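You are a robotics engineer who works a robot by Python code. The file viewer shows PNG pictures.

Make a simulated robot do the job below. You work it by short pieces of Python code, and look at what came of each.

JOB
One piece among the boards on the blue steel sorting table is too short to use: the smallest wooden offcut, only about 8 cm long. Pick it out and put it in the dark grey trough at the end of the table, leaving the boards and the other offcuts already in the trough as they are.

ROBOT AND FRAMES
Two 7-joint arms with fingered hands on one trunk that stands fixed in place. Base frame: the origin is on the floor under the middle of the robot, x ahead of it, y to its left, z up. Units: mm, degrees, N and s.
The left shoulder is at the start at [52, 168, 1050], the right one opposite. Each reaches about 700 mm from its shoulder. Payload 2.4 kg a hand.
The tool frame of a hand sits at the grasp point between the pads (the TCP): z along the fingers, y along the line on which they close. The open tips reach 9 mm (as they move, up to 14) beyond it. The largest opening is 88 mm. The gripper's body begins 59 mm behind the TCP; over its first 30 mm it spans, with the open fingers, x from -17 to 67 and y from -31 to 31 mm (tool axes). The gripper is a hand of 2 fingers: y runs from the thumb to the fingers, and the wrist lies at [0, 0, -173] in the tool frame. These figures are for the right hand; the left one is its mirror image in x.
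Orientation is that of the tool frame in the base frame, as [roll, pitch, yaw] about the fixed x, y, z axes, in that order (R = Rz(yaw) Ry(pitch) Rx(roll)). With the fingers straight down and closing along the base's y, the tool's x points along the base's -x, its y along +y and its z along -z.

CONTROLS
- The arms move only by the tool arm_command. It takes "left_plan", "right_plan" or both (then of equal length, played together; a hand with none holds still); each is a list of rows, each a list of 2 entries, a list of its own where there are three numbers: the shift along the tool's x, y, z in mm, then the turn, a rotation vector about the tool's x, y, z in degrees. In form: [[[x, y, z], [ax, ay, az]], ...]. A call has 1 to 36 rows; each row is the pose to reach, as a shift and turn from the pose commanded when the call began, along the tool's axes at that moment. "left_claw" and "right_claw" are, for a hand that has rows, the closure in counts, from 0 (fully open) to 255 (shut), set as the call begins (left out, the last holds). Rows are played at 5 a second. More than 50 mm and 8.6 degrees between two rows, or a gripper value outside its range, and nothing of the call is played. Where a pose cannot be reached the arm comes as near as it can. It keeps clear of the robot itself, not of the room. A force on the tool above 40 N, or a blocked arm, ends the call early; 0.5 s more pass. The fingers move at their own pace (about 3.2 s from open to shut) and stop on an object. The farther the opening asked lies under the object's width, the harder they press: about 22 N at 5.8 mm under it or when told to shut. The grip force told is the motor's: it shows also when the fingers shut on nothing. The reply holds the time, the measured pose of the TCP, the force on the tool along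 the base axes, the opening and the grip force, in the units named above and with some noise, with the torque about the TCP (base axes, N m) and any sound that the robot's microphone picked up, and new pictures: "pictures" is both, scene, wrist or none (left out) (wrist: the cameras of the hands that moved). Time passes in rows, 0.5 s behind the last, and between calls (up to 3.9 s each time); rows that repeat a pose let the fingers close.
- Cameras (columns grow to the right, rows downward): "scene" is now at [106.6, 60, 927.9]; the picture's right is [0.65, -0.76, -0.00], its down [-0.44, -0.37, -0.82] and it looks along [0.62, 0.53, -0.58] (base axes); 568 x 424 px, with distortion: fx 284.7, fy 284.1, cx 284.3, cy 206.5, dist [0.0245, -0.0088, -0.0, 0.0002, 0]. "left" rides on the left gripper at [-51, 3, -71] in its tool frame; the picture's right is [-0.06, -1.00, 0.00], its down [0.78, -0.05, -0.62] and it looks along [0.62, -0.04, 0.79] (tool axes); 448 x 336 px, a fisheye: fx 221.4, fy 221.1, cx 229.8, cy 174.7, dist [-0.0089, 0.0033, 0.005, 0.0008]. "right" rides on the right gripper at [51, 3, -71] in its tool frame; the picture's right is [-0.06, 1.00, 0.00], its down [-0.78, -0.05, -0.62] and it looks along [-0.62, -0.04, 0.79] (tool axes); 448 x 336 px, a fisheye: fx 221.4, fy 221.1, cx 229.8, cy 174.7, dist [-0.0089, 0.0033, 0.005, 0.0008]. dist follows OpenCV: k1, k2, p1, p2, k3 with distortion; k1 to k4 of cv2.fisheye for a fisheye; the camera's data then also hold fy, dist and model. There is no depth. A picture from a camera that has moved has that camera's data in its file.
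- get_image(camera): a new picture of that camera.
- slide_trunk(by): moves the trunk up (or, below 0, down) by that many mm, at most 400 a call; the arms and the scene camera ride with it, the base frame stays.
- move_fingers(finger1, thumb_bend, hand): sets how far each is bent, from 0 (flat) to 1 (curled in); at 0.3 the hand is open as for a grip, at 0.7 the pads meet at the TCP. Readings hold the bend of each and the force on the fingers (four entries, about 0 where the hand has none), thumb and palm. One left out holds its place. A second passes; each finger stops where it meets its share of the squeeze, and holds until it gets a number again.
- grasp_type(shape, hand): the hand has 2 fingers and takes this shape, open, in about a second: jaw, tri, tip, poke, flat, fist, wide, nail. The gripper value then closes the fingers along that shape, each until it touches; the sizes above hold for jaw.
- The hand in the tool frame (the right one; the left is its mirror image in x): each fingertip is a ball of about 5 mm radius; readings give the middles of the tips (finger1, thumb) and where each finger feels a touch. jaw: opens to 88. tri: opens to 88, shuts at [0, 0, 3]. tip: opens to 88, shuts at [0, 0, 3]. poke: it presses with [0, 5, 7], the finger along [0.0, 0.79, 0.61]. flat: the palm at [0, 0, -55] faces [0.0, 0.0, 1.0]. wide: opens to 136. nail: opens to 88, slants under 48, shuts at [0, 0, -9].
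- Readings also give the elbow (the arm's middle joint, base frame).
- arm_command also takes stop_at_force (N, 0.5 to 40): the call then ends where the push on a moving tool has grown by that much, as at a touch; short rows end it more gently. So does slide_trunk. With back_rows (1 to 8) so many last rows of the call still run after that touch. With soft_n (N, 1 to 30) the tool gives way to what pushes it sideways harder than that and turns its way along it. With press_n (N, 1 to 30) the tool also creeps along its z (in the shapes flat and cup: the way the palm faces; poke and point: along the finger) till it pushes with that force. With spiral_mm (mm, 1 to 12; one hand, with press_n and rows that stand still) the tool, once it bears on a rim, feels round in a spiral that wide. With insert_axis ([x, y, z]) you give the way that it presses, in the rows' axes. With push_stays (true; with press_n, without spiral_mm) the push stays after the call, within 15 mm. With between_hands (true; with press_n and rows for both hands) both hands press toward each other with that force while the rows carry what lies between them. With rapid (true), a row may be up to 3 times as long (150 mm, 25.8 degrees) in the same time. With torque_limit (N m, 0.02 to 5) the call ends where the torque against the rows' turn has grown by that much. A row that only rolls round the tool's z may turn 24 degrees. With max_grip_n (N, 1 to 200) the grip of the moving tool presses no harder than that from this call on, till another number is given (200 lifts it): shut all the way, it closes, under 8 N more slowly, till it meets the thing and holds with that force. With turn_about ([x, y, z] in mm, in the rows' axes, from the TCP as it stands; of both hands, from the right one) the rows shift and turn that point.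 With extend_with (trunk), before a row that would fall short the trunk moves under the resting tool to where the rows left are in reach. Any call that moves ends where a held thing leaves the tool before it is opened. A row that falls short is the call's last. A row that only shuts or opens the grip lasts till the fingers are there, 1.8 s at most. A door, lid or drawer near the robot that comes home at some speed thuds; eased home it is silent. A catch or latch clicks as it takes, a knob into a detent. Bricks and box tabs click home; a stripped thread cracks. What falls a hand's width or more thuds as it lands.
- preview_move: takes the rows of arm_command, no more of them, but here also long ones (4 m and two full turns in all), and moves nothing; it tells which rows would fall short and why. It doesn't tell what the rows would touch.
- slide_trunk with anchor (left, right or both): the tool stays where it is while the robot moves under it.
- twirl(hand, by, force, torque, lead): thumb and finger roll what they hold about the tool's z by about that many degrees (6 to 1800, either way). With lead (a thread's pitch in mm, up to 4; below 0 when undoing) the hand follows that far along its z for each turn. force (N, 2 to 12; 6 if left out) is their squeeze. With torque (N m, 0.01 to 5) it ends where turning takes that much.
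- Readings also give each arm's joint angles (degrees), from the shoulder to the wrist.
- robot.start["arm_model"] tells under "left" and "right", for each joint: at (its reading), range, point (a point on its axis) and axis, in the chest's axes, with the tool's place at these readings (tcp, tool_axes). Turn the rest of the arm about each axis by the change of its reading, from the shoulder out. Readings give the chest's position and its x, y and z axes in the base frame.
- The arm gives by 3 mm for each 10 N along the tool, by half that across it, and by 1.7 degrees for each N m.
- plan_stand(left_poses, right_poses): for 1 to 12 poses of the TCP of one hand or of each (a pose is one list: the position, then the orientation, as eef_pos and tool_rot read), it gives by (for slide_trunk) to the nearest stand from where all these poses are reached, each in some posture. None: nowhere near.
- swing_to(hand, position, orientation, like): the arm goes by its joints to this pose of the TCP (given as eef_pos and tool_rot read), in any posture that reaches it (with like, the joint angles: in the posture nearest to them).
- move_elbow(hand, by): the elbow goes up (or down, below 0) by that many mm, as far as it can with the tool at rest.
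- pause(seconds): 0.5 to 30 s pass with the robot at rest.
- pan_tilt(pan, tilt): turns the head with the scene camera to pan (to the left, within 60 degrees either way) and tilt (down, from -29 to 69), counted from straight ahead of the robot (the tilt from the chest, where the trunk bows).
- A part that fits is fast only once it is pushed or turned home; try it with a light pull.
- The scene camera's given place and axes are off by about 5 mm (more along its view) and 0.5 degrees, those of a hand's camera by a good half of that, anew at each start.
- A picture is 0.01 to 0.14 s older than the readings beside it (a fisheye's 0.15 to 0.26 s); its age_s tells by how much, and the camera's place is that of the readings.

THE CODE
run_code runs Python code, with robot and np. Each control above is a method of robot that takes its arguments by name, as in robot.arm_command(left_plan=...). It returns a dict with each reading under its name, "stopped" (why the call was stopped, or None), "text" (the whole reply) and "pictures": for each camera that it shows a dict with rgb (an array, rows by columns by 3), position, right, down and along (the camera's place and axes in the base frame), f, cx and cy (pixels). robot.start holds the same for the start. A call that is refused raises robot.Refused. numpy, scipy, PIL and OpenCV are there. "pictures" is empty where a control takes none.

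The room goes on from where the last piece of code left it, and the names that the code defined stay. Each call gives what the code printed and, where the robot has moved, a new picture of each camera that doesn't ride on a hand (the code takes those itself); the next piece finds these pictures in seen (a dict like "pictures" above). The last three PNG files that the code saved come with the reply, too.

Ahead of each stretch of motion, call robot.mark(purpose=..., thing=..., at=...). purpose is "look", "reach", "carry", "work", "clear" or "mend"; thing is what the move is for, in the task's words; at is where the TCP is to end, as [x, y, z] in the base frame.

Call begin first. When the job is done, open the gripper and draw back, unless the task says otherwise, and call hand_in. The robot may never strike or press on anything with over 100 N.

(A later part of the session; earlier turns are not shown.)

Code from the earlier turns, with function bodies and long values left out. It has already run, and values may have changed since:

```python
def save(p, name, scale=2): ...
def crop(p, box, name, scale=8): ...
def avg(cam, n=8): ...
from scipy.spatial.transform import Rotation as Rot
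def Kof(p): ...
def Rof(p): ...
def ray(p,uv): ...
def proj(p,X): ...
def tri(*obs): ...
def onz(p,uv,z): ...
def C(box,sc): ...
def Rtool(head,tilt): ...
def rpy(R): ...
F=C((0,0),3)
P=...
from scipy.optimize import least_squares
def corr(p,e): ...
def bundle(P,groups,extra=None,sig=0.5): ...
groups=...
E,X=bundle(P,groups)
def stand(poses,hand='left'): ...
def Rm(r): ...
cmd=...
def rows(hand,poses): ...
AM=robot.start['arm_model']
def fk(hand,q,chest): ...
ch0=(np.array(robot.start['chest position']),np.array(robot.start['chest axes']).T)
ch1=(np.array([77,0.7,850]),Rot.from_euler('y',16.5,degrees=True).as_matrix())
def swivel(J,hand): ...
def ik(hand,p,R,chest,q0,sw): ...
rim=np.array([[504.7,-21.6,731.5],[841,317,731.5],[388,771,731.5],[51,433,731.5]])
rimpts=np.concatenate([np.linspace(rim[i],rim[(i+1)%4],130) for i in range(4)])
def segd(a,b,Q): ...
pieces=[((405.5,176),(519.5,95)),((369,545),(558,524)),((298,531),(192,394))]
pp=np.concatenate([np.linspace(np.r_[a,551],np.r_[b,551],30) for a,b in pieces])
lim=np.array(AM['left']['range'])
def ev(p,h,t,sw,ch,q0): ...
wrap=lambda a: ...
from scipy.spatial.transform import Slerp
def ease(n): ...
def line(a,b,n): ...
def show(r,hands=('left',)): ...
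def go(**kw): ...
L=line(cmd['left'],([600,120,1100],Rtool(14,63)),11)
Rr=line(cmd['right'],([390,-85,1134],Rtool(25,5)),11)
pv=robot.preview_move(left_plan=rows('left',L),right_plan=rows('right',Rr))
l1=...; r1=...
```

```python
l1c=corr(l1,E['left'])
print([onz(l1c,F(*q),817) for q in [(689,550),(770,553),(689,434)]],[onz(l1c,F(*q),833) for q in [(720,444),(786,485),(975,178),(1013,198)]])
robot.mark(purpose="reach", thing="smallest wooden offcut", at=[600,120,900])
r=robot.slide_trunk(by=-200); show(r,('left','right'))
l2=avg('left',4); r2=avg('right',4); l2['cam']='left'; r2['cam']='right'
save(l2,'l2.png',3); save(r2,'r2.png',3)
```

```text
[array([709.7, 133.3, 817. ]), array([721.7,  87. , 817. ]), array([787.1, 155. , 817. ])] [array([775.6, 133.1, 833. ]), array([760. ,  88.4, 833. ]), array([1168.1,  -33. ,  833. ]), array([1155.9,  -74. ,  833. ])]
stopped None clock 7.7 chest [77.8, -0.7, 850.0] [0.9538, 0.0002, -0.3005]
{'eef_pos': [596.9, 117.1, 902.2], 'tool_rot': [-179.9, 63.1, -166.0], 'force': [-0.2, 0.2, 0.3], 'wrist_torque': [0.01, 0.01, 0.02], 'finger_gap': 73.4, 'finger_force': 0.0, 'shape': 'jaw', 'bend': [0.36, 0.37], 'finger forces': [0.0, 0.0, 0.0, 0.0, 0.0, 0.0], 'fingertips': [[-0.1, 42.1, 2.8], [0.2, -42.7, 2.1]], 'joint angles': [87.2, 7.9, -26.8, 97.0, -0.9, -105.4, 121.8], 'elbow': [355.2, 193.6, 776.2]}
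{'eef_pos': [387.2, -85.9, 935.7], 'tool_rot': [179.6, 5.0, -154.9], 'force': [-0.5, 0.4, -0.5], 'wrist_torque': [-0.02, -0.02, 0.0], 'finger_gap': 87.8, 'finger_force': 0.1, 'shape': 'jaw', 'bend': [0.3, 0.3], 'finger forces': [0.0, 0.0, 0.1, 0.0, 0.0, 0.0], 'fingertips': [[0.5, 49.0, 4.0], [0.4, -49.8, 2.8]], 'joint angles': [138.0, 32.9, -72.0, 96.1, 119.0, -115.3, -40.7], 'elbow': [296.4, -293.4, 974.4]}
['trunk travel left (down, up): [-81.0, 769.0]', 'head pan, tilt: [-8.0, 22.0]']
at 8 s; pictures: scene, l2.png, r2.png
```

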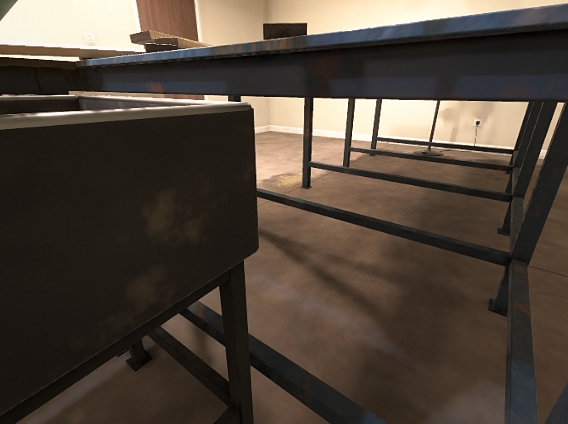

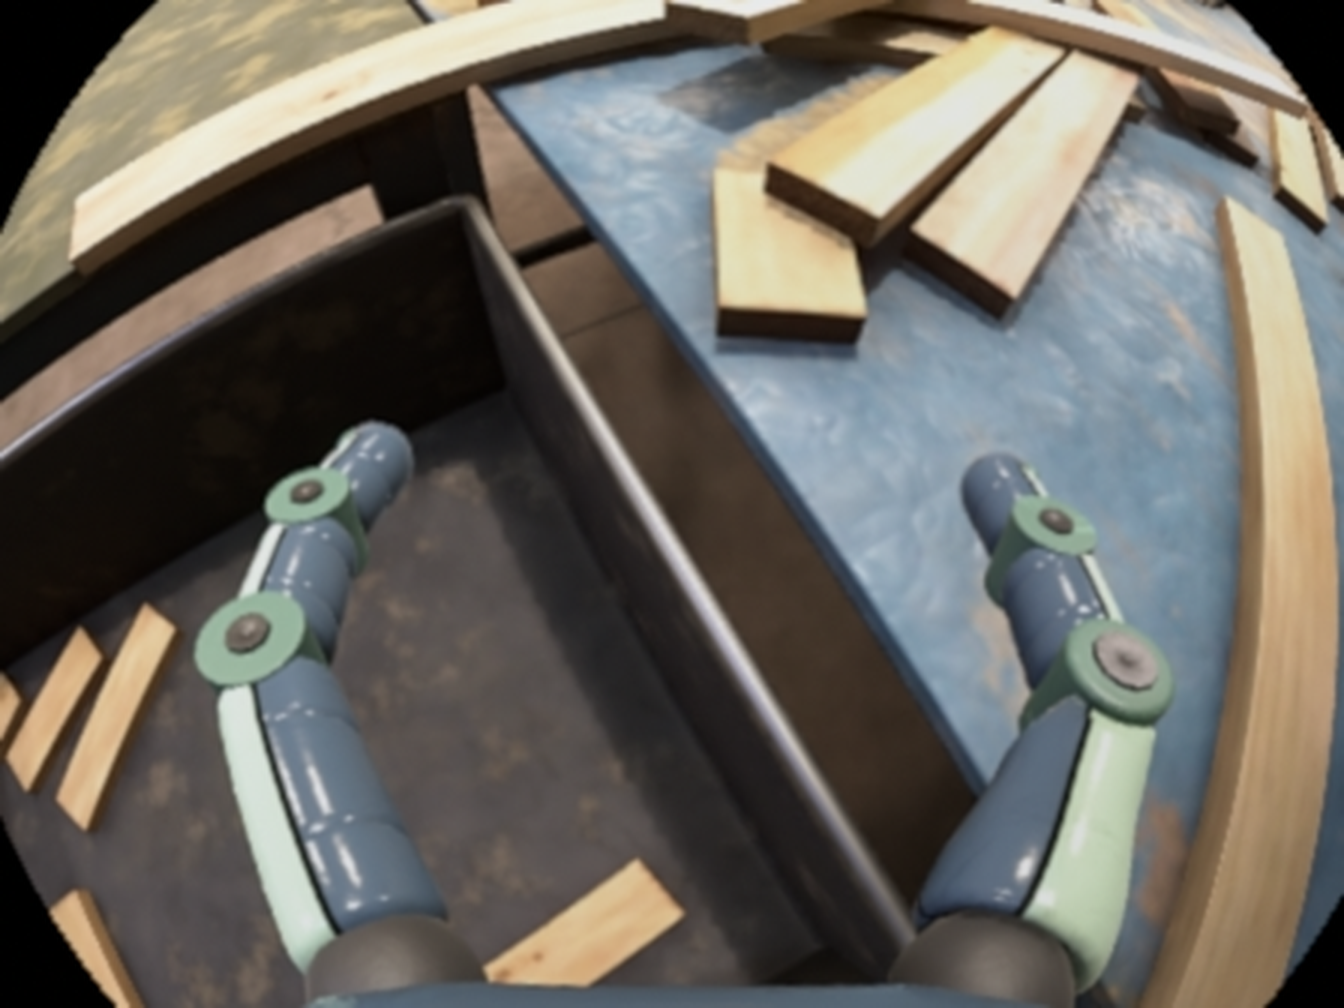

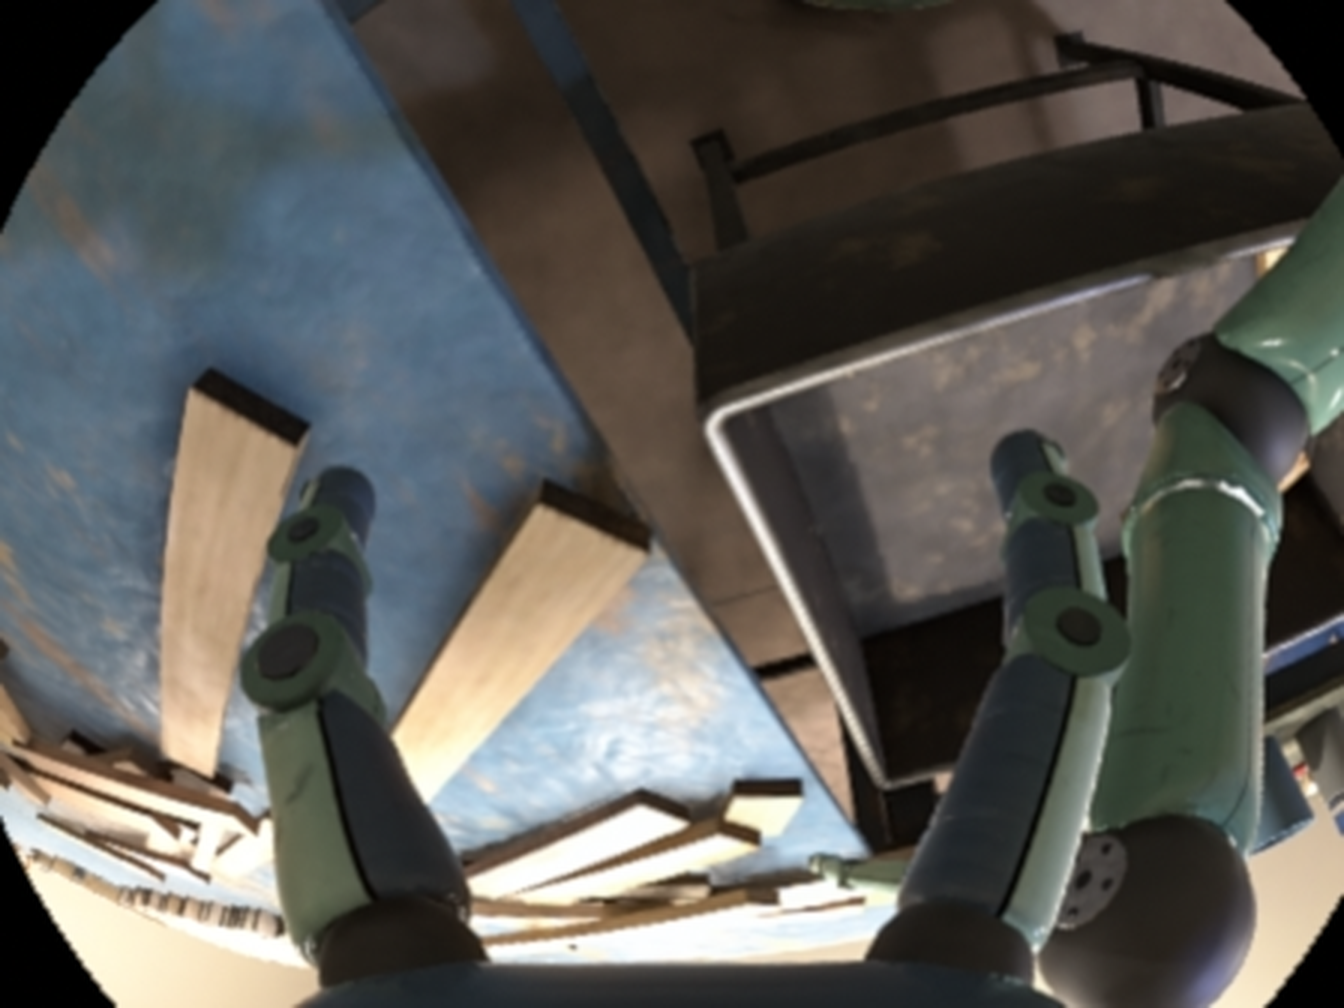

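```python
last=r
ch1=(np.array(r['chest position']),np.array(r['chest axes']).T)
def clear(r):
    ch=(np.array(r['chest position']),np.array(r['chest axes']).T)
    p,R,J=fk('left',r['left_joint angles'],ch)
    print('swivel',round(swivel(J,'left')),'elbow',r['left_elbow'],'upper/fore/hand to rim',np.round([segd(J[1],J[3],rimpts),segd(J[3],J[5],rimpts),segd(J[5],p,rimpts)]),'S',J[1].round())
clear(r)
P2={k:list(v) for k,v in P.items()}
add={'off near-left top':[(l1,(689,550)),(l2,(718,305)),(r2,(802,795))],
'off near-right top':[(l1,(770,553)),(l2,(866,319)),(r2,(735,794))],
'off far-left top':[(l1,(689,434)),(l2,(713,168))],
'off near-left bot':[(l2,(717,335))],'off near-right bot':[(l2,(857,345))],
'b1 left top':[(l1,(720,444)),(l2,(767,162))],'b1 right top':[(l1,(786,485)),(l2,(877,222))],
'b1 left bot':[(l2,(765,191))],'b1 right bot':[(l2,(867,250))],
'b2 left top':[(l1,(808,480)),(l2,(911,231))],'b2 right top':[(l1,(872,523)),(l2,(1016,298))],'b2 right bot':[(l2,(1002,321))],
'B3 nl top':[(r1,(658,326)),(r2,(648,551)),(l1,(1112,970))],'B3 nr top':[(r1,(593,288)),(r2,(537,501)),(l1,(1171,992))],
'rim near-right':[(r1,(702,270)),(r2,(712,420))],
'rim far-right':[(l1,(513,392)),(l2,(467,202))],
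'p5 a':[(l1,(521,934))],'p5 b':[(l1,(553,972))],'p5 c':[(l1,(675,883)),(l2,(685,912))],
'p3 a':[(l2,(88,830))],'p3 b':[(l2,(57,799))],'p3 c':[(l2,(177,627))],'p3 d':[(l2,(146,603))]}
for k,v in add.items(): P2[k]+= [(p,F(*q)) for p,q in v]
P2['p5 d']=[(l1,F(641,846)),(l2,F(638,858))]
E,X=bundle(P2,groups)
```

```text
swivel -60 elbow [355.2, 193.6, 776.2] upper/fore/hand to rim [ 56.  63. 176.] S [ 93. 166. 846.]
{'scene': array([ 5.13,  3.75, -3.13, -0.35,  0.36,  0.12]), 'right': array([ 1.83, -1.16,  1.98, -0.39,  0.14,  0.16]), 'left': array([ 3.11,  0.34,  7.82,  0.41, -0.12,  0.24])}
{'top': np.float64(814.9), 'table': np.float64(800.0), 'tp': np.float64(555.2), 'rim': np.float64(729.0)}
rim near-right [503.8 -23.7 729.2] [(0.2, 1.1), (-1.5, 0.3), (-0.6, -0.3), (1.0, -0.3), (-0.1, 0.8), (0.6, 0.5)]
rim far-left [390.5 770.4 729.1] [(0.5, 0.4), (-0.3, 0.5)]
rim far-right [846.5 317.7 728.8] [(0.2, 0.2), (-0.0, -0.8), (0.4, -0.1), (-0.7, 0.1)]
floor far-left [372.9 734.7 557. ] [(-0.4, -0.1), (0.2, -0.4)]
p4 a [317.4 515.5 555.2] [(0.5, 0.2), (-0.2, 0.2), (0.3, -0.1)]
p4 b [281.2 543.4 555.1] [(0.6, -0.0), (-0.4, 0.5), (-0.0, -0.2)]
p5 a [419.  192.7 555.1] [(0.0, 0.1), (0.2, 0.4), (0.1, 0.2)]
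p5 b [393.8 156.2 555.3] [(-0.3, -0.3), (-0.8, -0.1), (-0.2, 0.1)]
p5 c [508.7  75.3 555. ] [(0.1, -0.2), (-0.0, 0.5), (0.0, 0.4), (-0.2, 0.2)]
p3 a [368.3 520.7 555.1] [(0.3, 0.3), (-0.1, -0.3), (0.2, -0.0), (-1.0, 0.2)]
p3 b [373.2 566.4 555.3] [(-0.1, 0.3), (0.1, 0.0), (-0.4, 0.3), (-0.4, -0.1)]
p3 c [557.4 499.4 555.1] [(-0.1, -0.1), (-0.3, 0.2), (-0.1, 0.1)]
p3 d [562.9 546.  555.2] [(0.2, 0.3), (0.0, -0.3), (-0.2, -0.3)]
p2 a [358.7 608.  555.2] [(-0.1, 0.2), (0.1, -0.2), (0.2, 0.1)]
p2 b [369.  651.  555.2] [(-0.0, 0.3), (0.1, 0.2), (0.2, 1.1)]
p2 c [506.8 575.3 555.1] [(0.1, -0.1), (0.1, -0.1)]
p2 d [516.4 615.  555.2] [(-0.1, 0.1), (-0.0, 0.1)]
B3 nl top [517.2 -50.  815. ] [(0.3, -0.3), (-2.0, -0.4), (0.4, -0.0), (0.0, 0.1), (-64.8, -3.9)]
B3 nr top [506.3 -97.8 815.4] [(-0.0, -0.0), (-1.2, -1.0), (-0.1, 0.2), (0.0, 0.0), (-61.1, -2.8)]
B3 nl bot [517.8 -49.4 799.9] [(0.1, -0.1), (0.1, -0.0)]
B3 nr bot [508.4 -98.5 799.9] [(-0.1, -0.1), (-0.1, -0.0)]
B3 fl top [ 960.6 -145.1  814.9] [(0.2, -0.2), (0.2, -0.1)]
B3 fr top [ 955.  -197.1  814.9] [(0.4, -0.3), (0.5, -0.2)]
B4 nr top [ 497.9 -245.5  814.9] [(0.1, -0.1), (0.2, -0.0)]
B4 nr bot [ 497.5 -246.5  799.9] [(0.3, -0.2), (0.6, -0.1)]
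B5 nl top [ 561.5 -549.6  816.8] [(-0.2, 0.2), (-1.7, 0.1)]
off near-left top [715.4 133.  814.6] [(0.1, -0.0), (-0.2, -0.2), (0.3, 0.0), (0.2, -0.3), (0.3, 0.3), (0.9, 0.2)]
off near-right top [727.2  84.7 814.6] [(-0.2, -0.4), (0.0, 0.3), (-0.1, 0.1), (1.3, 0.1), (-0.1, 0.0), (0.4, 0.4)]
off near-left bot [715.8 132.5 799.7] [(0.2, -0.2), (-0.2, -0.3), (-0.2, -0.6), (0.0, -0.1)]
off near-right bot [728.1  84.4 800.1] [(0.2, -0.3), (-0.1, 0.0), (-0.6, -0.3), (-0.2, -0.1)]
off far-left top [793.1 154.2 815.2] [(-0.5, 0.3), (-0.4, -0.3), (0.3, -0.1), (0.5, -0.5), (0.5, 0.5)]
b1 left top [780.7 131.7 831.7] [(-0.2, -0.1), (-0.6, -0.1), (0.7, 0.3), (0.8, -0.2), (0.3, 0.5)]
b1 right top [763.9  87.8 830.1] [(-0.3, 0.4), (-0.1, 0.2), (0.1, 0.3), (0.1, 0.6), (0.2, -0.5)]
b1 left bot [783.1 131.7 816.7] [(0.3, -0.1), (-0.0, -0.1), (-0.4, -0.2), (-0.3, -0.0)]
b1 right bot [763.5  87.9 816. ] [(-0.3, -0.1), (-0.4, -0.1), (-1.1, -0.7), (0.3, -0.2)]
b2 left top [781.5  72.7 817. ] [(0.1, -0.1), (0.1, -0.0), (0.3, 0.2), (1.2, -0.0), (-0.5, 0.2)]
b2 right top [765.1  27.8 814.3] [(-0.1, -0.2), (0.3, 0.2), (0.2, 0.3), (0.9, 0.1), (-0.7, 0.1)]
b2 right bot [765.7  27.9 800.3] [(0.0, -0.1), (0.3, 0.0), (-0.5, -0.7), (-0.8, -0.1)]
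p5 d [534.2 112.3 549.1] [(0.7, 0.2), (-0.3, -0.1)]
at 8 s; pictures: none, as the robot has not moved
```

```python
for k in ['B3 nl top','B3 nr top']: P2[k]=P2[k][:-1]
rim[:,2]=729.5
rimpts=np.concatenate([np.linspace(rim[i],rim[(i+1)%4],130) for i in range(4)])
u=np.array([np.cos(np.radians(14.3)),np.sin(np.radians(14.3)),0]); ne=np.array([721.3,108.8,809.5])
G=ne+22*u; RG=Rtool(14.3,63)
pre=G-45*RG[:,2]+np.array([0,0,3])
robot.mark(purpose="reach", thing="smallest wooden offcut", at=[float(v) for v in G])
r=robot.move_elbow(hand='left',by=120); show(r); clear(r)
print(robot.preview_move(left_plan=[[[0,0,0],[0,0,0]]])['text'])
cmd['left']=(np.array(r['left_eef_pos']),Rm(r['left_tool_rot']))
print([ (cmd['left'][0]+cmd['left'][1]@np.array(f)).round(1) for f in r['left_fingertips']])
L=line(cmd['left'],(pre,RG),6)
pv=robot.preview_move(left_plan=rows('left',L)); print(pv['text'])
if r['left_elbow'][2]>860 and 'every row' in pv['text']:
    r=go(left=L); show(r); clear(r); print(pre)
    l3=avg('left',6); l3['cam']='left'; r3=avg('right',4); r3['cam']='right'
    save(l3,'l3.png',3); save(r3,'r3.png',3)
```

```text
stopped None clock 9.1 chest [77.6, -0.4, 850.2] [0.9539, 0.0, -0.3001]
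{'eef_pos': [600.3, 118.1, 901.6], 'tool_rot': [-179.8, 63.0, -165.7], 'force': [-0.9, 0.4, 0.4], 'wrist_torque': [0.01, -0.01, -0.01], 'finger_gap': 73.4, 'finger_force': 0.0, 'shape': 'jaw', 'bend': [0.36, 0.37], 'finger forces': [0.1, 0.1, 0.0, 0.2, 0.0, 0.0], 'fingertips': [[-0.1, 42.1, 2.8], [0.2, -42.7, 2.1]], 'joint angles': [118.3, 32.0, -76.5, 96.8, 39.9, -91.1, 160.6], 'elbow': [332.2, 288.2, 896.9]}
['trunk travel left (down, up): [-81.0, 769.0]', 'head pan, tilt: [-8.0, 22.0]']
swivel -7 elbow [332.2, 288.2, 896.9] upper/fore/hand to rim [146. 194. 176.] S [ 93. 166. 846.]
every row is in reach
left fingertips at the last pose, as now bent (base frame): [[592.0, 159.0, 900.0], [612.0, 77.0, 900.0]]
[array([592.5, 159.5, 900.4]), array([612.4,  77.1, 900.5])]
every row is in reach
left fingertips at the last pose, as now bent (base frame): [[695.0, 145.0, 831.0], [716.0, 63.0, 831.0]]
stopped None clock 10.6 chest [79.1, -1.5, 852.4] [0.9543, 0.0001, -0.2989]
{'eef_pos': [703.0, 103.8, 831.0], 'tool_rot': [180.0, 63.0, -166.1], 'force': [0.3, 0.1, 0.7], 'wrist_torque': [-0.01, 0.0, 0.01], 'finger_gap': 73.4, 'finger_force': 0.1, 'shape': 'jaw', 'bend': [0.36, 0.37], 'finger forces': [0.1, 0.0, 0.0, 0.0, 0.0, 0.1], 'fingertips': [[-0.1, 42.1, 2.8], [0.2, -42.7, 2.1]], 'joint angles': [110.2, 17.6, -80.2, 63.5, 32.0, -69.2, 155.5], 'elbow': [359.5, 223.3, 867.7]}
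["left joints allow a turn about the tool's z of: [350.0, -70.0]", 'trunk travel left (down, up): [-81.0, 769.0]', 'head pan, tilt: [-8.0, 22.0]']
swivel -8 elbow [359.5, 223.3, 867.7] upper/fore/hand to rim [131. 153. 118.] S [ 94. 165. 848.]
[703.76537585 104.33048035 832.92957249]
at 11 s; pictures: scene, l3.png, r3.png
```

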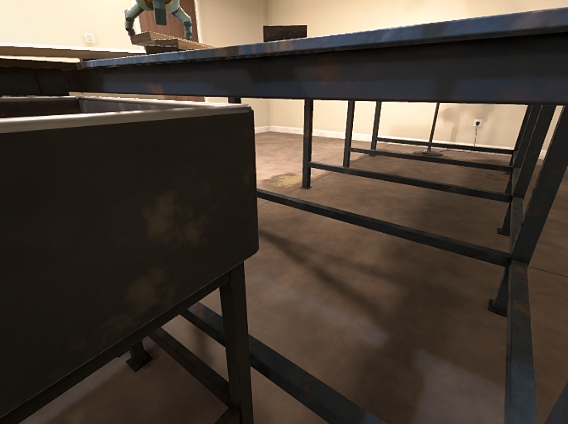

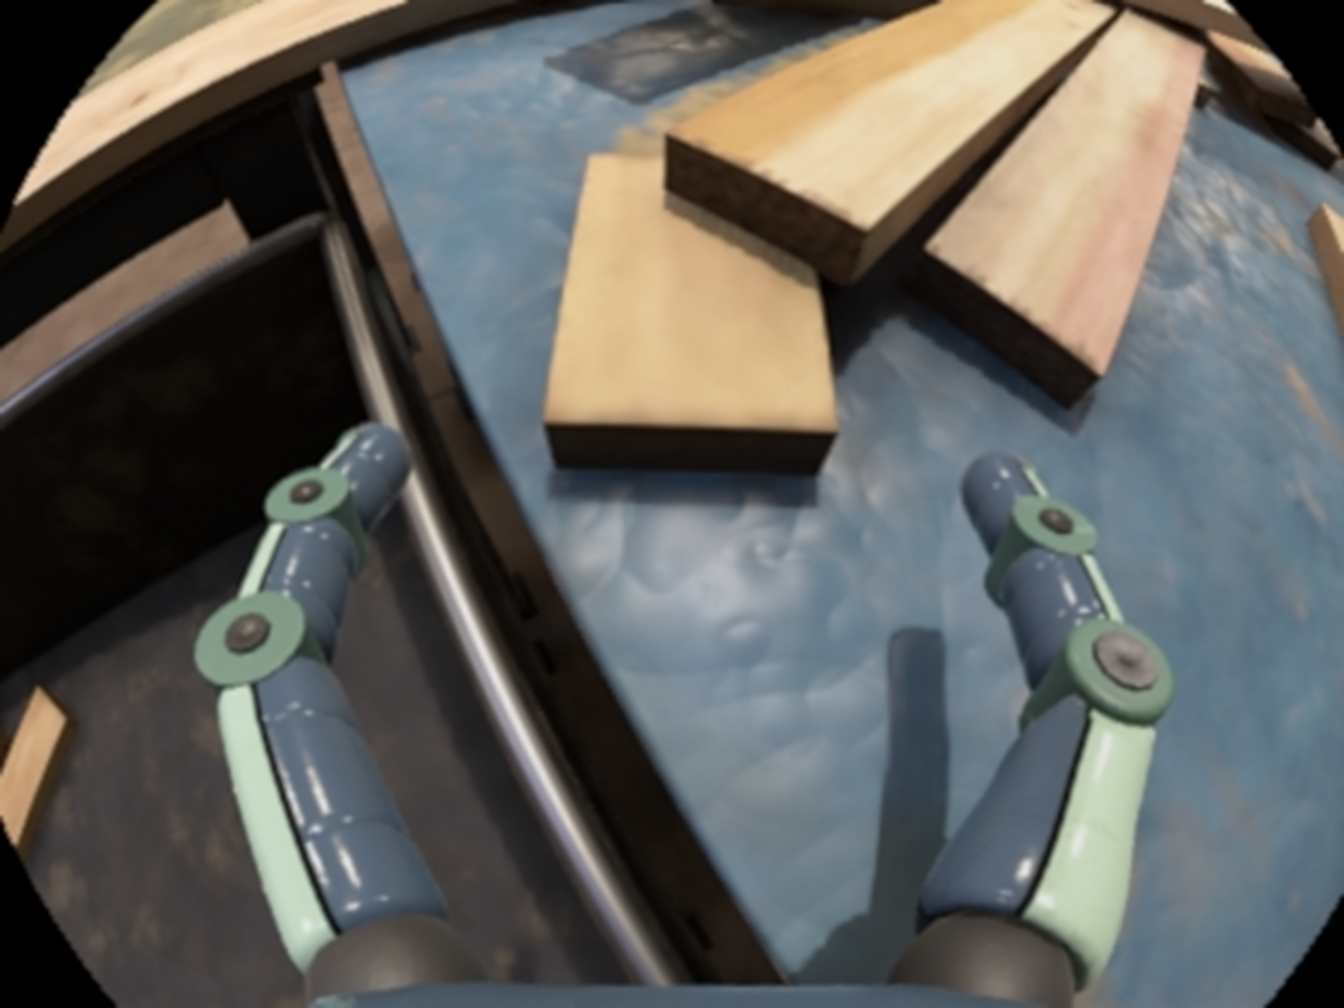

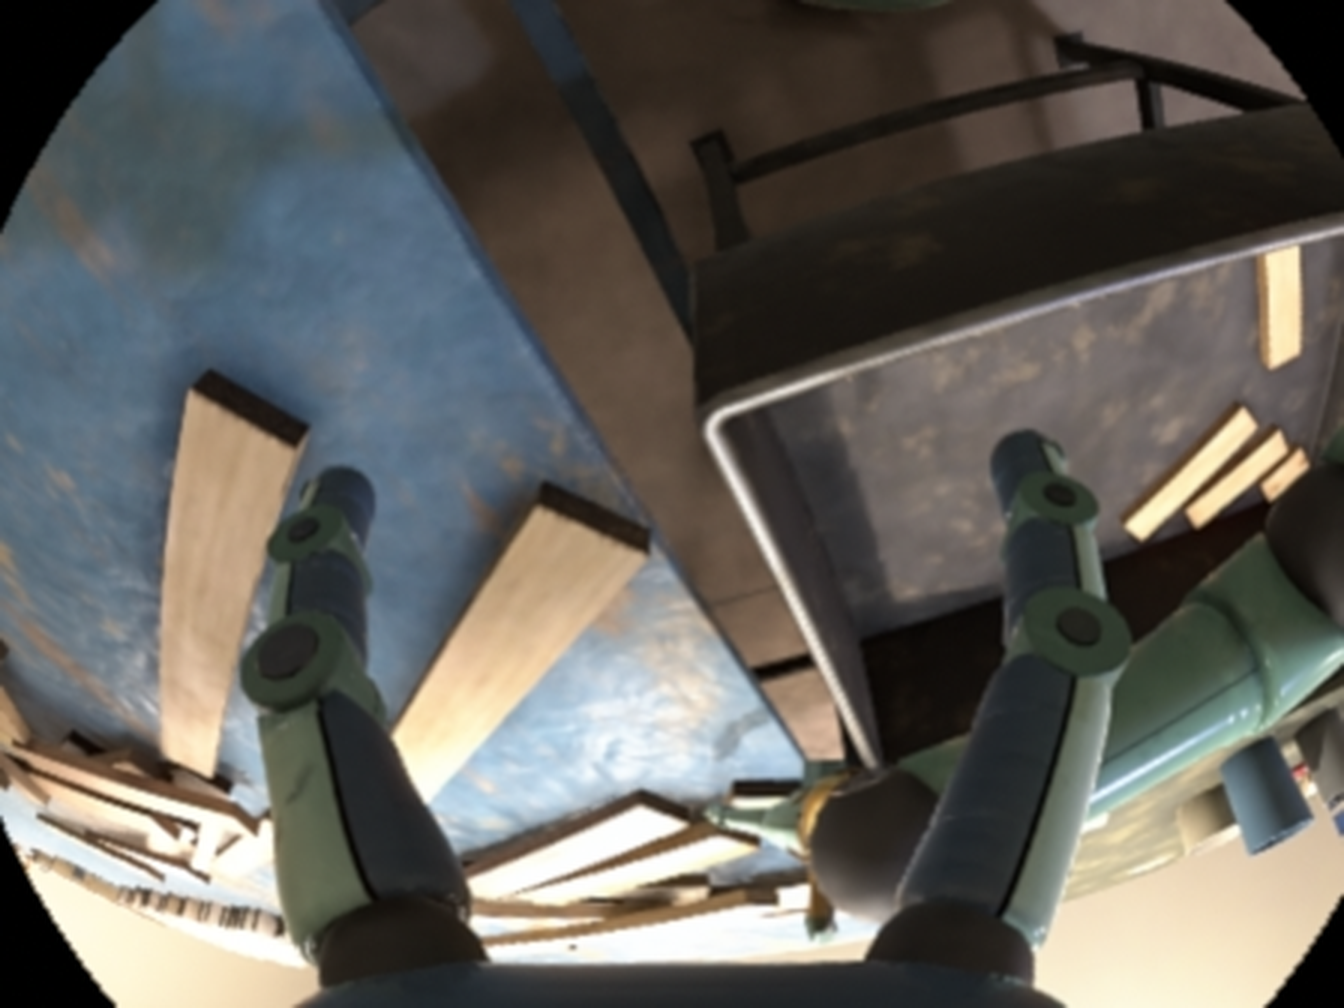

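```python
add={'off near-left top':(544,422),'off near-right top':(838,433),'off far-left top':(588,154),'off near-left bot':(558,467),'off near-right bot':(819,476),
'b1 left top':(667,133),'b1 right top':(866,231),'b1 left bot':(665,191),'b1 right bot':(848,287),'b2 left top':(924,248),'b2 right top':(1103,377),'b2 right bot':(1070,411)}
P3={k:list(v) for k,v in P2.items()}
for k,q in add.items(): P3[k].append((l3,F(*q)))
P3['tipL']=[(l3,F(380,452))]*2; P3['tipR']=[(l3,F(994,485))]*2
pm=np.array(r['left_eef_pos']); Rmm=Rm(r['left_tool_rot'])
# tool pose implied by the picture's own camera data
tipL=l3['position']+Rmm@(np.array([0,42.3,2.6])-[-51,3,-71]); tipR=l3['position']+Rmm@(np.array([0,-42.5,2.4])-[-51,3,-71])
for e in [np.zeros(6),E['left']]: print((proj(corr(l3,e),[tipL,tipR])+0.5)*3)
_tri=tri
def tri(*obs):
    if len(obs)==2 and obs[0] is obs[1]:
        o,d=ray(*obs[0]); return o+100*d,None
    return _tri(*obs)
import io,contextlib
buf=io.StringIO()
with contextlib.redirect_stdout(buf):
    E,X=bundle(P3,groups,extra=lambda X:np.r_[(X['tipL']-tipL)/0.7,(X['tipR']-tipR)/0.7])
print('\n'.join(l for l in buf.getvalue().split('\n') if l.startswith(('{','off','b1','b2','tip','rim'))))
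print(l3['position'],pm+Rmm@[-51,3,-71])
```

```text
[[395.32435342 472.88445185]
 [981.28516777 504.95000845]]
[[352.25730581 472.3428658 ]
 [986.0193406  503.6781413 ]]
{'scene': array([ 5.47,  7.  , -1.12, -0.33,  0.2 ,  0.06]), 'right': array([ 0.62, -1.16,  5.95, -0.33,  0.39,  0.02]), 'left': array([0.44, 1.85, 7.07, 0.63, 0.13, 0.14])}
{'top': np.float64(810.1), 'table': np.float64(795.2), 'tp': np.float64(550.6), 'rim': np.float64(725.0)}
rim near-right [505.9 -23.1 725.3] [(0.6, 0.3), (-1.5, -0.0), (-0.3, -0.5), (-0.9, -0.4), (-0.3, 0.7), (0.4, 0.1)]
rim far-left [389.8 776.8 725.1] [(0.0, 0.1), (-0.0, -0.0)]
rim far-right [849.8 321.3 724.7] [(0.2, -0.1), (-0.1, -1.0), (0.2, -0.2), (-0.2, 0.6)]
off near-left top [719.4 134.5 809.8] [(0.6, 0.1), (0.2, -0.0), (0.2, 0.1), (0.4, -1.5), (1.2, 0.3), (0.1, 0.0), (-0.7, -0.0)]
off near-right top [731.8  86.6 810. ] [(-0.1, -0.3), (-0.0, 0.2), (0.1, 0.3), (0.9, -1.4), (-1.1, -0.5), (-0.3, 0.3), (0.1, 0.7)]
off near-left bot [719.7 134.1 794.8] [(0.6, -0.0), (0.1, -0.2), (-0.2, -0.6), (0.8, -0.1), (-0.6, -0.1)]
off near-right bot [732.1  86.5 795.4] [(0.2, -0.1), (-0.4, 0.0), (-0.3, -0.2), (-1.4, -0.4), (0.3, 0.1)]
off far-left top [796.3 156.1 810.5] [(-0.3, 0.5), (-0.3, -0.1), (0.2, -0.3), (0.4, -0.5), (0.8, 2.1), (-0.1, -0.2)]
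b1 left top [784.1 133.2 827.3] [(0.2, 0.0), (-0.2, -0.1), (0.6, 0.3), (0.7, -0.5), (0.7, 2.0), (-0.3, -0.0)]
b1 right top [767.7  89.6 826. ] [(-0.2, 0.3), (0.0, -0.0), (0.3, 0.4), (-0.4, -0.2), (-0.8, 0.2), (0.6, 0.0)]
b1 left bot [783.9 133.  812.6] [(0.5, 0.1), (0.3, -0.1), (-0.3, -0.6), (-0.2, 2.3), (-0.2, -0.7)]
b1 right bot [767.2  89.7 811.7] [(-0.2, -0.0), (-0.4, -0.3), (-0.9, -0.6), (-0.7, 0.4), (0.4, -0.2)]
b2 left top [786.2  74.9 812.5] [(0.1, -0.0), (-0.1, -0.2), (0.6, 0.4), (0.4, -1.1), (-2.0, 0.6), (0.2, 0.1)]
b2 right top [769.2  29.4 809.5] [(-0.1, 0.1), (0.0, 0.3), (0.4, 0.3), (-0.1, -0.7), (-3.1, 0.4), (0.8, -0.0)]
b2 right bot [769.7  29.9 795.4] [(-0.1, 0.2), (-0.2, 0.1), (-0.2, -0.7), (-3.2, 0.0), (1.0, -0.2)]
tipL [697.7 147.2 828.7] [(-0.1, 0.0), (-0.1, 0.0)]
tipR [717.3  66.2 829.1] [(0.0, 0.1), (0.0, 0.1)]
[664.   99.5 907.6] [663.34586997  97.07709567 908.67465822]
at 11 s; pictures: none, as the robot has not moved
```

```python
s3=avg('scene',8); s3['cam']='scene'
l3=avg('left',8); l3['cam']='left'
print(l3['position'],l3['along'],s3['position'])
Rl=Rm(r['left_tool_rot']); tcp=l3['position']-Rl@[-51,3,-71]; print('tcp from cam',tcp)
tipL=tcp+Rl@[0,42.3,2.6]; tipR=tcp+Rl@[0,-42.5,2.4]
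box=(110,0,220,75); sc=12
crop(s3,box,'a.png',sc)
s3c=corr(s3,E['scene'])
for n,x in [('tipL',tipL),('tipR',tipR)]+[(k,X[k]) for k in X if k.startswith(('off','b1'))]:
    print(n,((proj(s3c,x)[0]+0.5-box[:2])*sc).round())
crop(l3,(80,120,200,230),'b.png',9); crop(l3,(260,120,400,250),'c.png',8)
```

```text
[664.   99.5 907.6] [ 0.4164  0.0665 -0.9068] [142.6 -13.7 752.8]
tcp from cam [703.65413003 106.22290433 829.92534178]
tipL [243. 372.]
tipR [918. 418.]
off near-left top [431. 563.]
off near-right top [804. 582.]
off near-left bot [456. 685.]
off near-right bot [820. 695.]
off far-left top [432. 618.]
b1 left top [544. 489.]
b1 right top [815. 492.]
b1 left bot [561. 597.]
b1 right bot [827. 598.]
at 11 s; pictures: a.png, b.png, c.png
```

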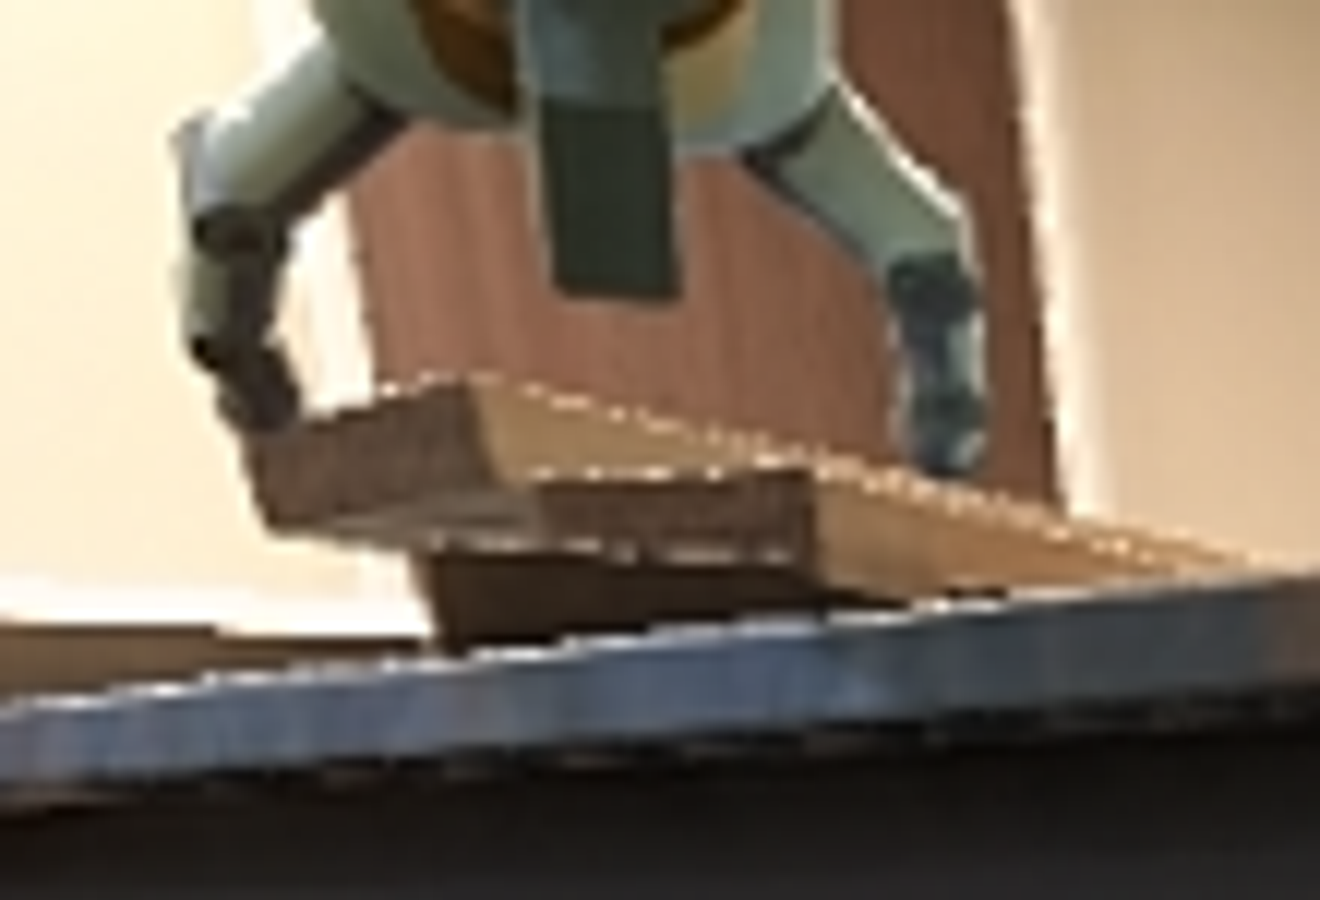

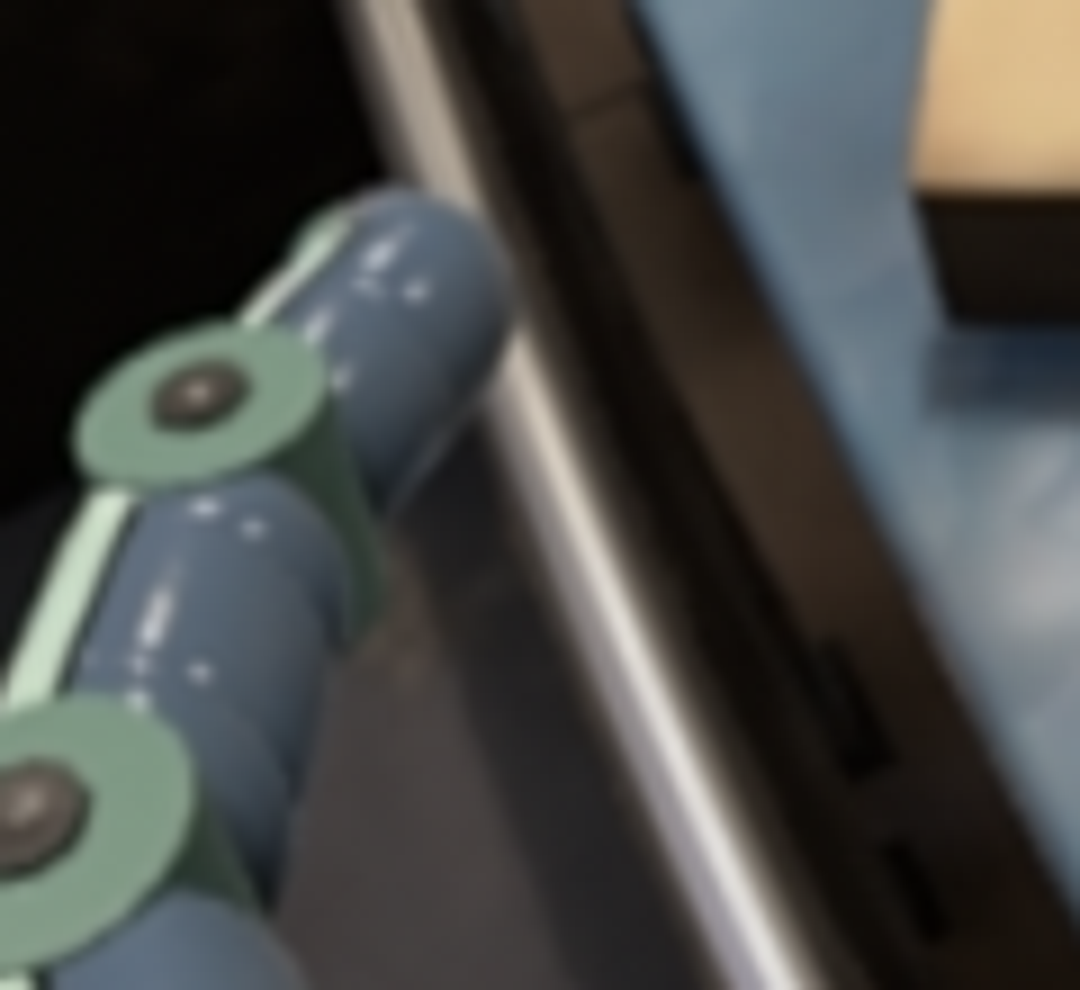

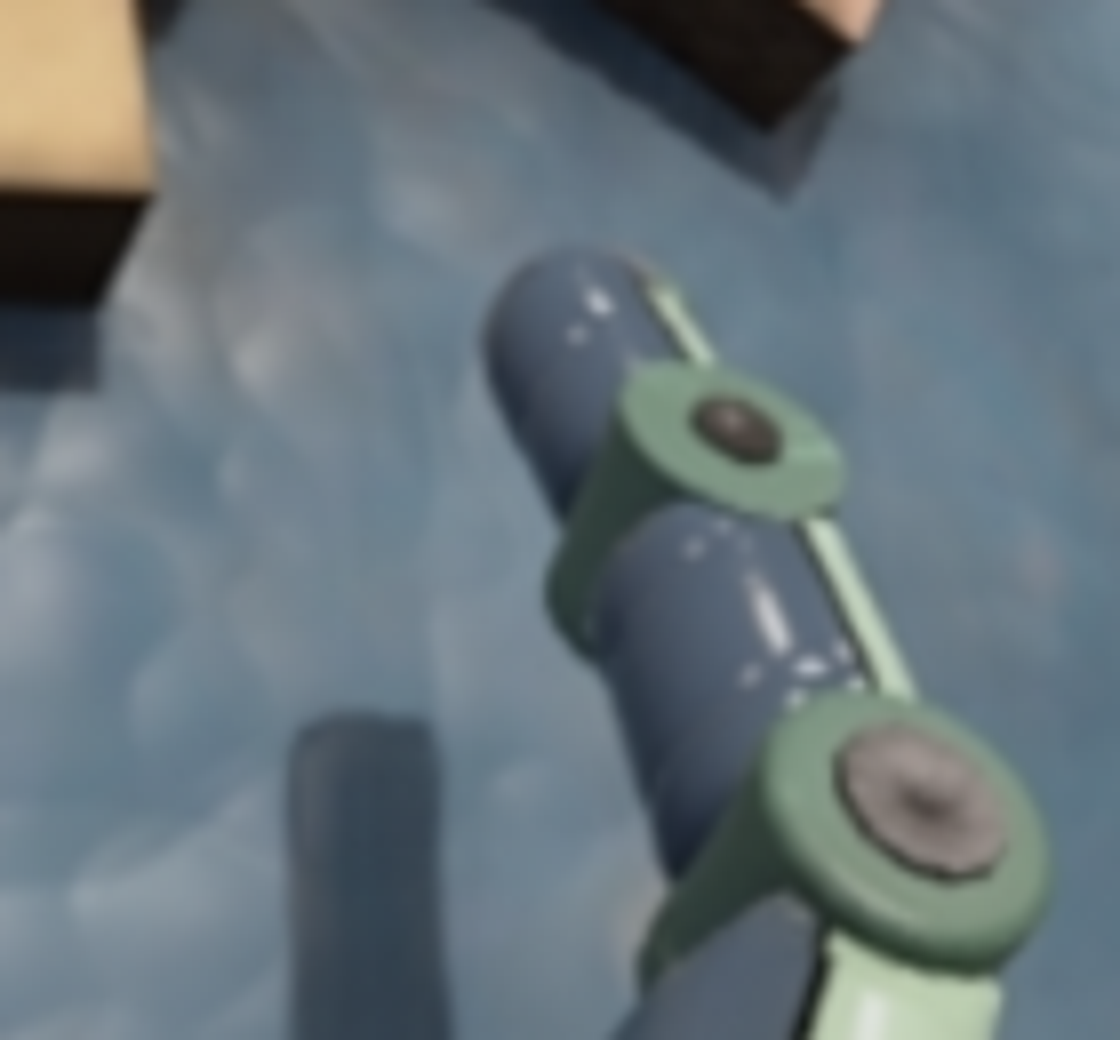

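```python
r3=avg('right',8); r3['cam']='right'
crop(r3,(220,230,330,330),'a.png',11)
crop(s3,(100,0,230,60),'b.png',10)
for k in ['tipL','tipR']: P3.pop(k)
S=C((110,0),12)
P3['off near-left top'].append((s3,S(420,550)))
P3['b1 left top'].append((s3,S(530,482))); P3['b1 right top'].append((s3,S(810,477)))
buf=io.StringIO()
with contextlib.redirect_stdout(buf):
    E,X=bundle(P3,groups)
print('\n'.join(l for l in buf.getvalue().split('\n') if l.startswith(('{','off','b1','b2','tip','rim'))))
s3c=corr(s3,E['scene']); r3c=corr(r3,E['right'])
o,d=ray(s3c,S(618,298))
for t in range(400,560,15):
    x=o+d*t; print(t,x.round(),(Rl.T@(x-tcp)).round(),((proj(r3c,x)[0]+0.5-[220,230])*11).round())
```

```text
{'scene': array([ 4.67,  6.11, -0.76, -0.35,  0.34,  0.08]), 'right': array([ 0.32, -0.8 ,  5.66, -0.41,  0.36,  0.05]), 'left': array([1.39, 0.21, 7.15, 0.59, 0.11, 0.11])}
{'top': np.float64(810.7), 'table': np.float64(795.6), 'tp': np.float64(551.3), 'rim': np.float64(725.4)}
rim near-right [506.8 -23.3 725.7] [(0.6, 0.3), (-1.6, 0.0), (-0.1, -0.4), (-0.4, -0.3), (-0.3, 0.6), (0.3, 0.1)]
rim far-left [390.7 774.7 725.5] [(0.1, 0.2), (-0.1, 0.0)]
rim far-right [851.1 320.6 725.1] [(0.3, -0.1), (-0.4, -1.1), (0.3, -0.2), (-0.1, 0.6)]
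off near-left top [720.8 134.4 810.6] [(0.2, -0.1), (0.2, -0.2), (0.3, 0.2), (0.3, -1.5), (1.0, 0.2), (0.1, 0.0), (-1.5, 0.1), (0.6, 0.8)]
off near-right top [733.4  86.2 810.5] [(-0.3, -0.5), (0.0, 0.2), (0.0, 0.4), (0.9, -1.5), (-1.1, -0.5), (-0.5, 0.2), (0.0, 0.8)]
off near-left bot [721.5 133.7 795.1] [(0.4, -0.1), (0.1, -0.1), (-0.3, -0.5), (0.7, -0.1), (-0.7, -0.1)]
off near-right bot [733.9  86.  795.7] [(0.0, -0.2), (-0.3, 0.1), (-0.4, -0.2), (-1.3, -0.4), (0.3, 0.1)]
off far-left top [797.8 155.7 811. ] [(-0.5, 0.4), (-0.2, -0.1), (0.2, -0.3), (0.4, -0.6), (0.9, 2.1), (-0.1, -0.2)]
b1 left top [785.  132.7 828.3] [(-0.1, -0.2), (-0.1, -0.3), (0.6, 0.3), (0.7, -0.4), (0.7, 2.0), (-0.5, -0.0), (0.8, 0.2)]
b1 right top [768.5  89.3 827.1] [(-0.5, -0.0), (0.1, -0.3), (0.4, 0.5), (-0.4, -0.1), (-0.7, 0.1), (0.6, 0.1), (0.1, 0.7)]
b1 left bot [785.7 132.6 813. ] [(0.3, 0.1), (0.3, -0.0), (-0.4, -0.6), (-0.2, 2.2), (-0.1, -0.7)]
b1 right bot [769.1  89.3 812. ] [(-0.4, -0.1), (-0.4, -0.2), (-0.9, -0.5), (-0.6, 0.4), (0.5, -0.2)]
b2 left top [788.2  74.3 812.8] [(-0.1, -0.1), (-0.1, -0.1), (0.5, 0.5), (0.5, -1.3), (-1.9, 0.5), (0.3, 0.1)]
b2 right top [771.1  28.8 809.8] [(-0.2, -0.0), (0.0, 0.4), (0.4, 0.3), (0.0, -0.8), (-2.9, 0.4), (0.8, 0.0)]
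b2 right bot [771.6  29.3 795.7] [(-0.2, 0.1), (-0.2, 0.2), (-0.2, -0.6), (-3.0, 0.0), (1.2, -0.2)]
400 [526.  63. 811.] [ 100.    1. -155.] [ 789. -260.]
415 [540.  66. 813.] [  91.    0. -143.] [ 750. -176.]
430 [555.  69. 816.] [  82.   -0. -130.] [713. -96.]
445 [569.  72. 818.] [  74.   -1. -118.] [677. -21.]
460 [584.  75. 820.] [  65.   -2. -106.] [643.  49.]
475 [598.  78. 823.] [ 56.  -2. -94.] [611. 115.]
490 [613.  81. 825.] [ 47.  -3. -82.] [580. 177.]
505 [627.  84. 828.] [ 38.  -3. -70.] [551. 235.]
520 [642.  87. 830.] [ 29.  -4. -58.] [523. 289.]
535 [656.  90. 832.] [ 21.  -4. -46.] [496. 341.]
550 [671.  93. 835.] [ 12.  -5. -34.] [470. 389.]
at 11 s; pictures: a.png, b.png
```

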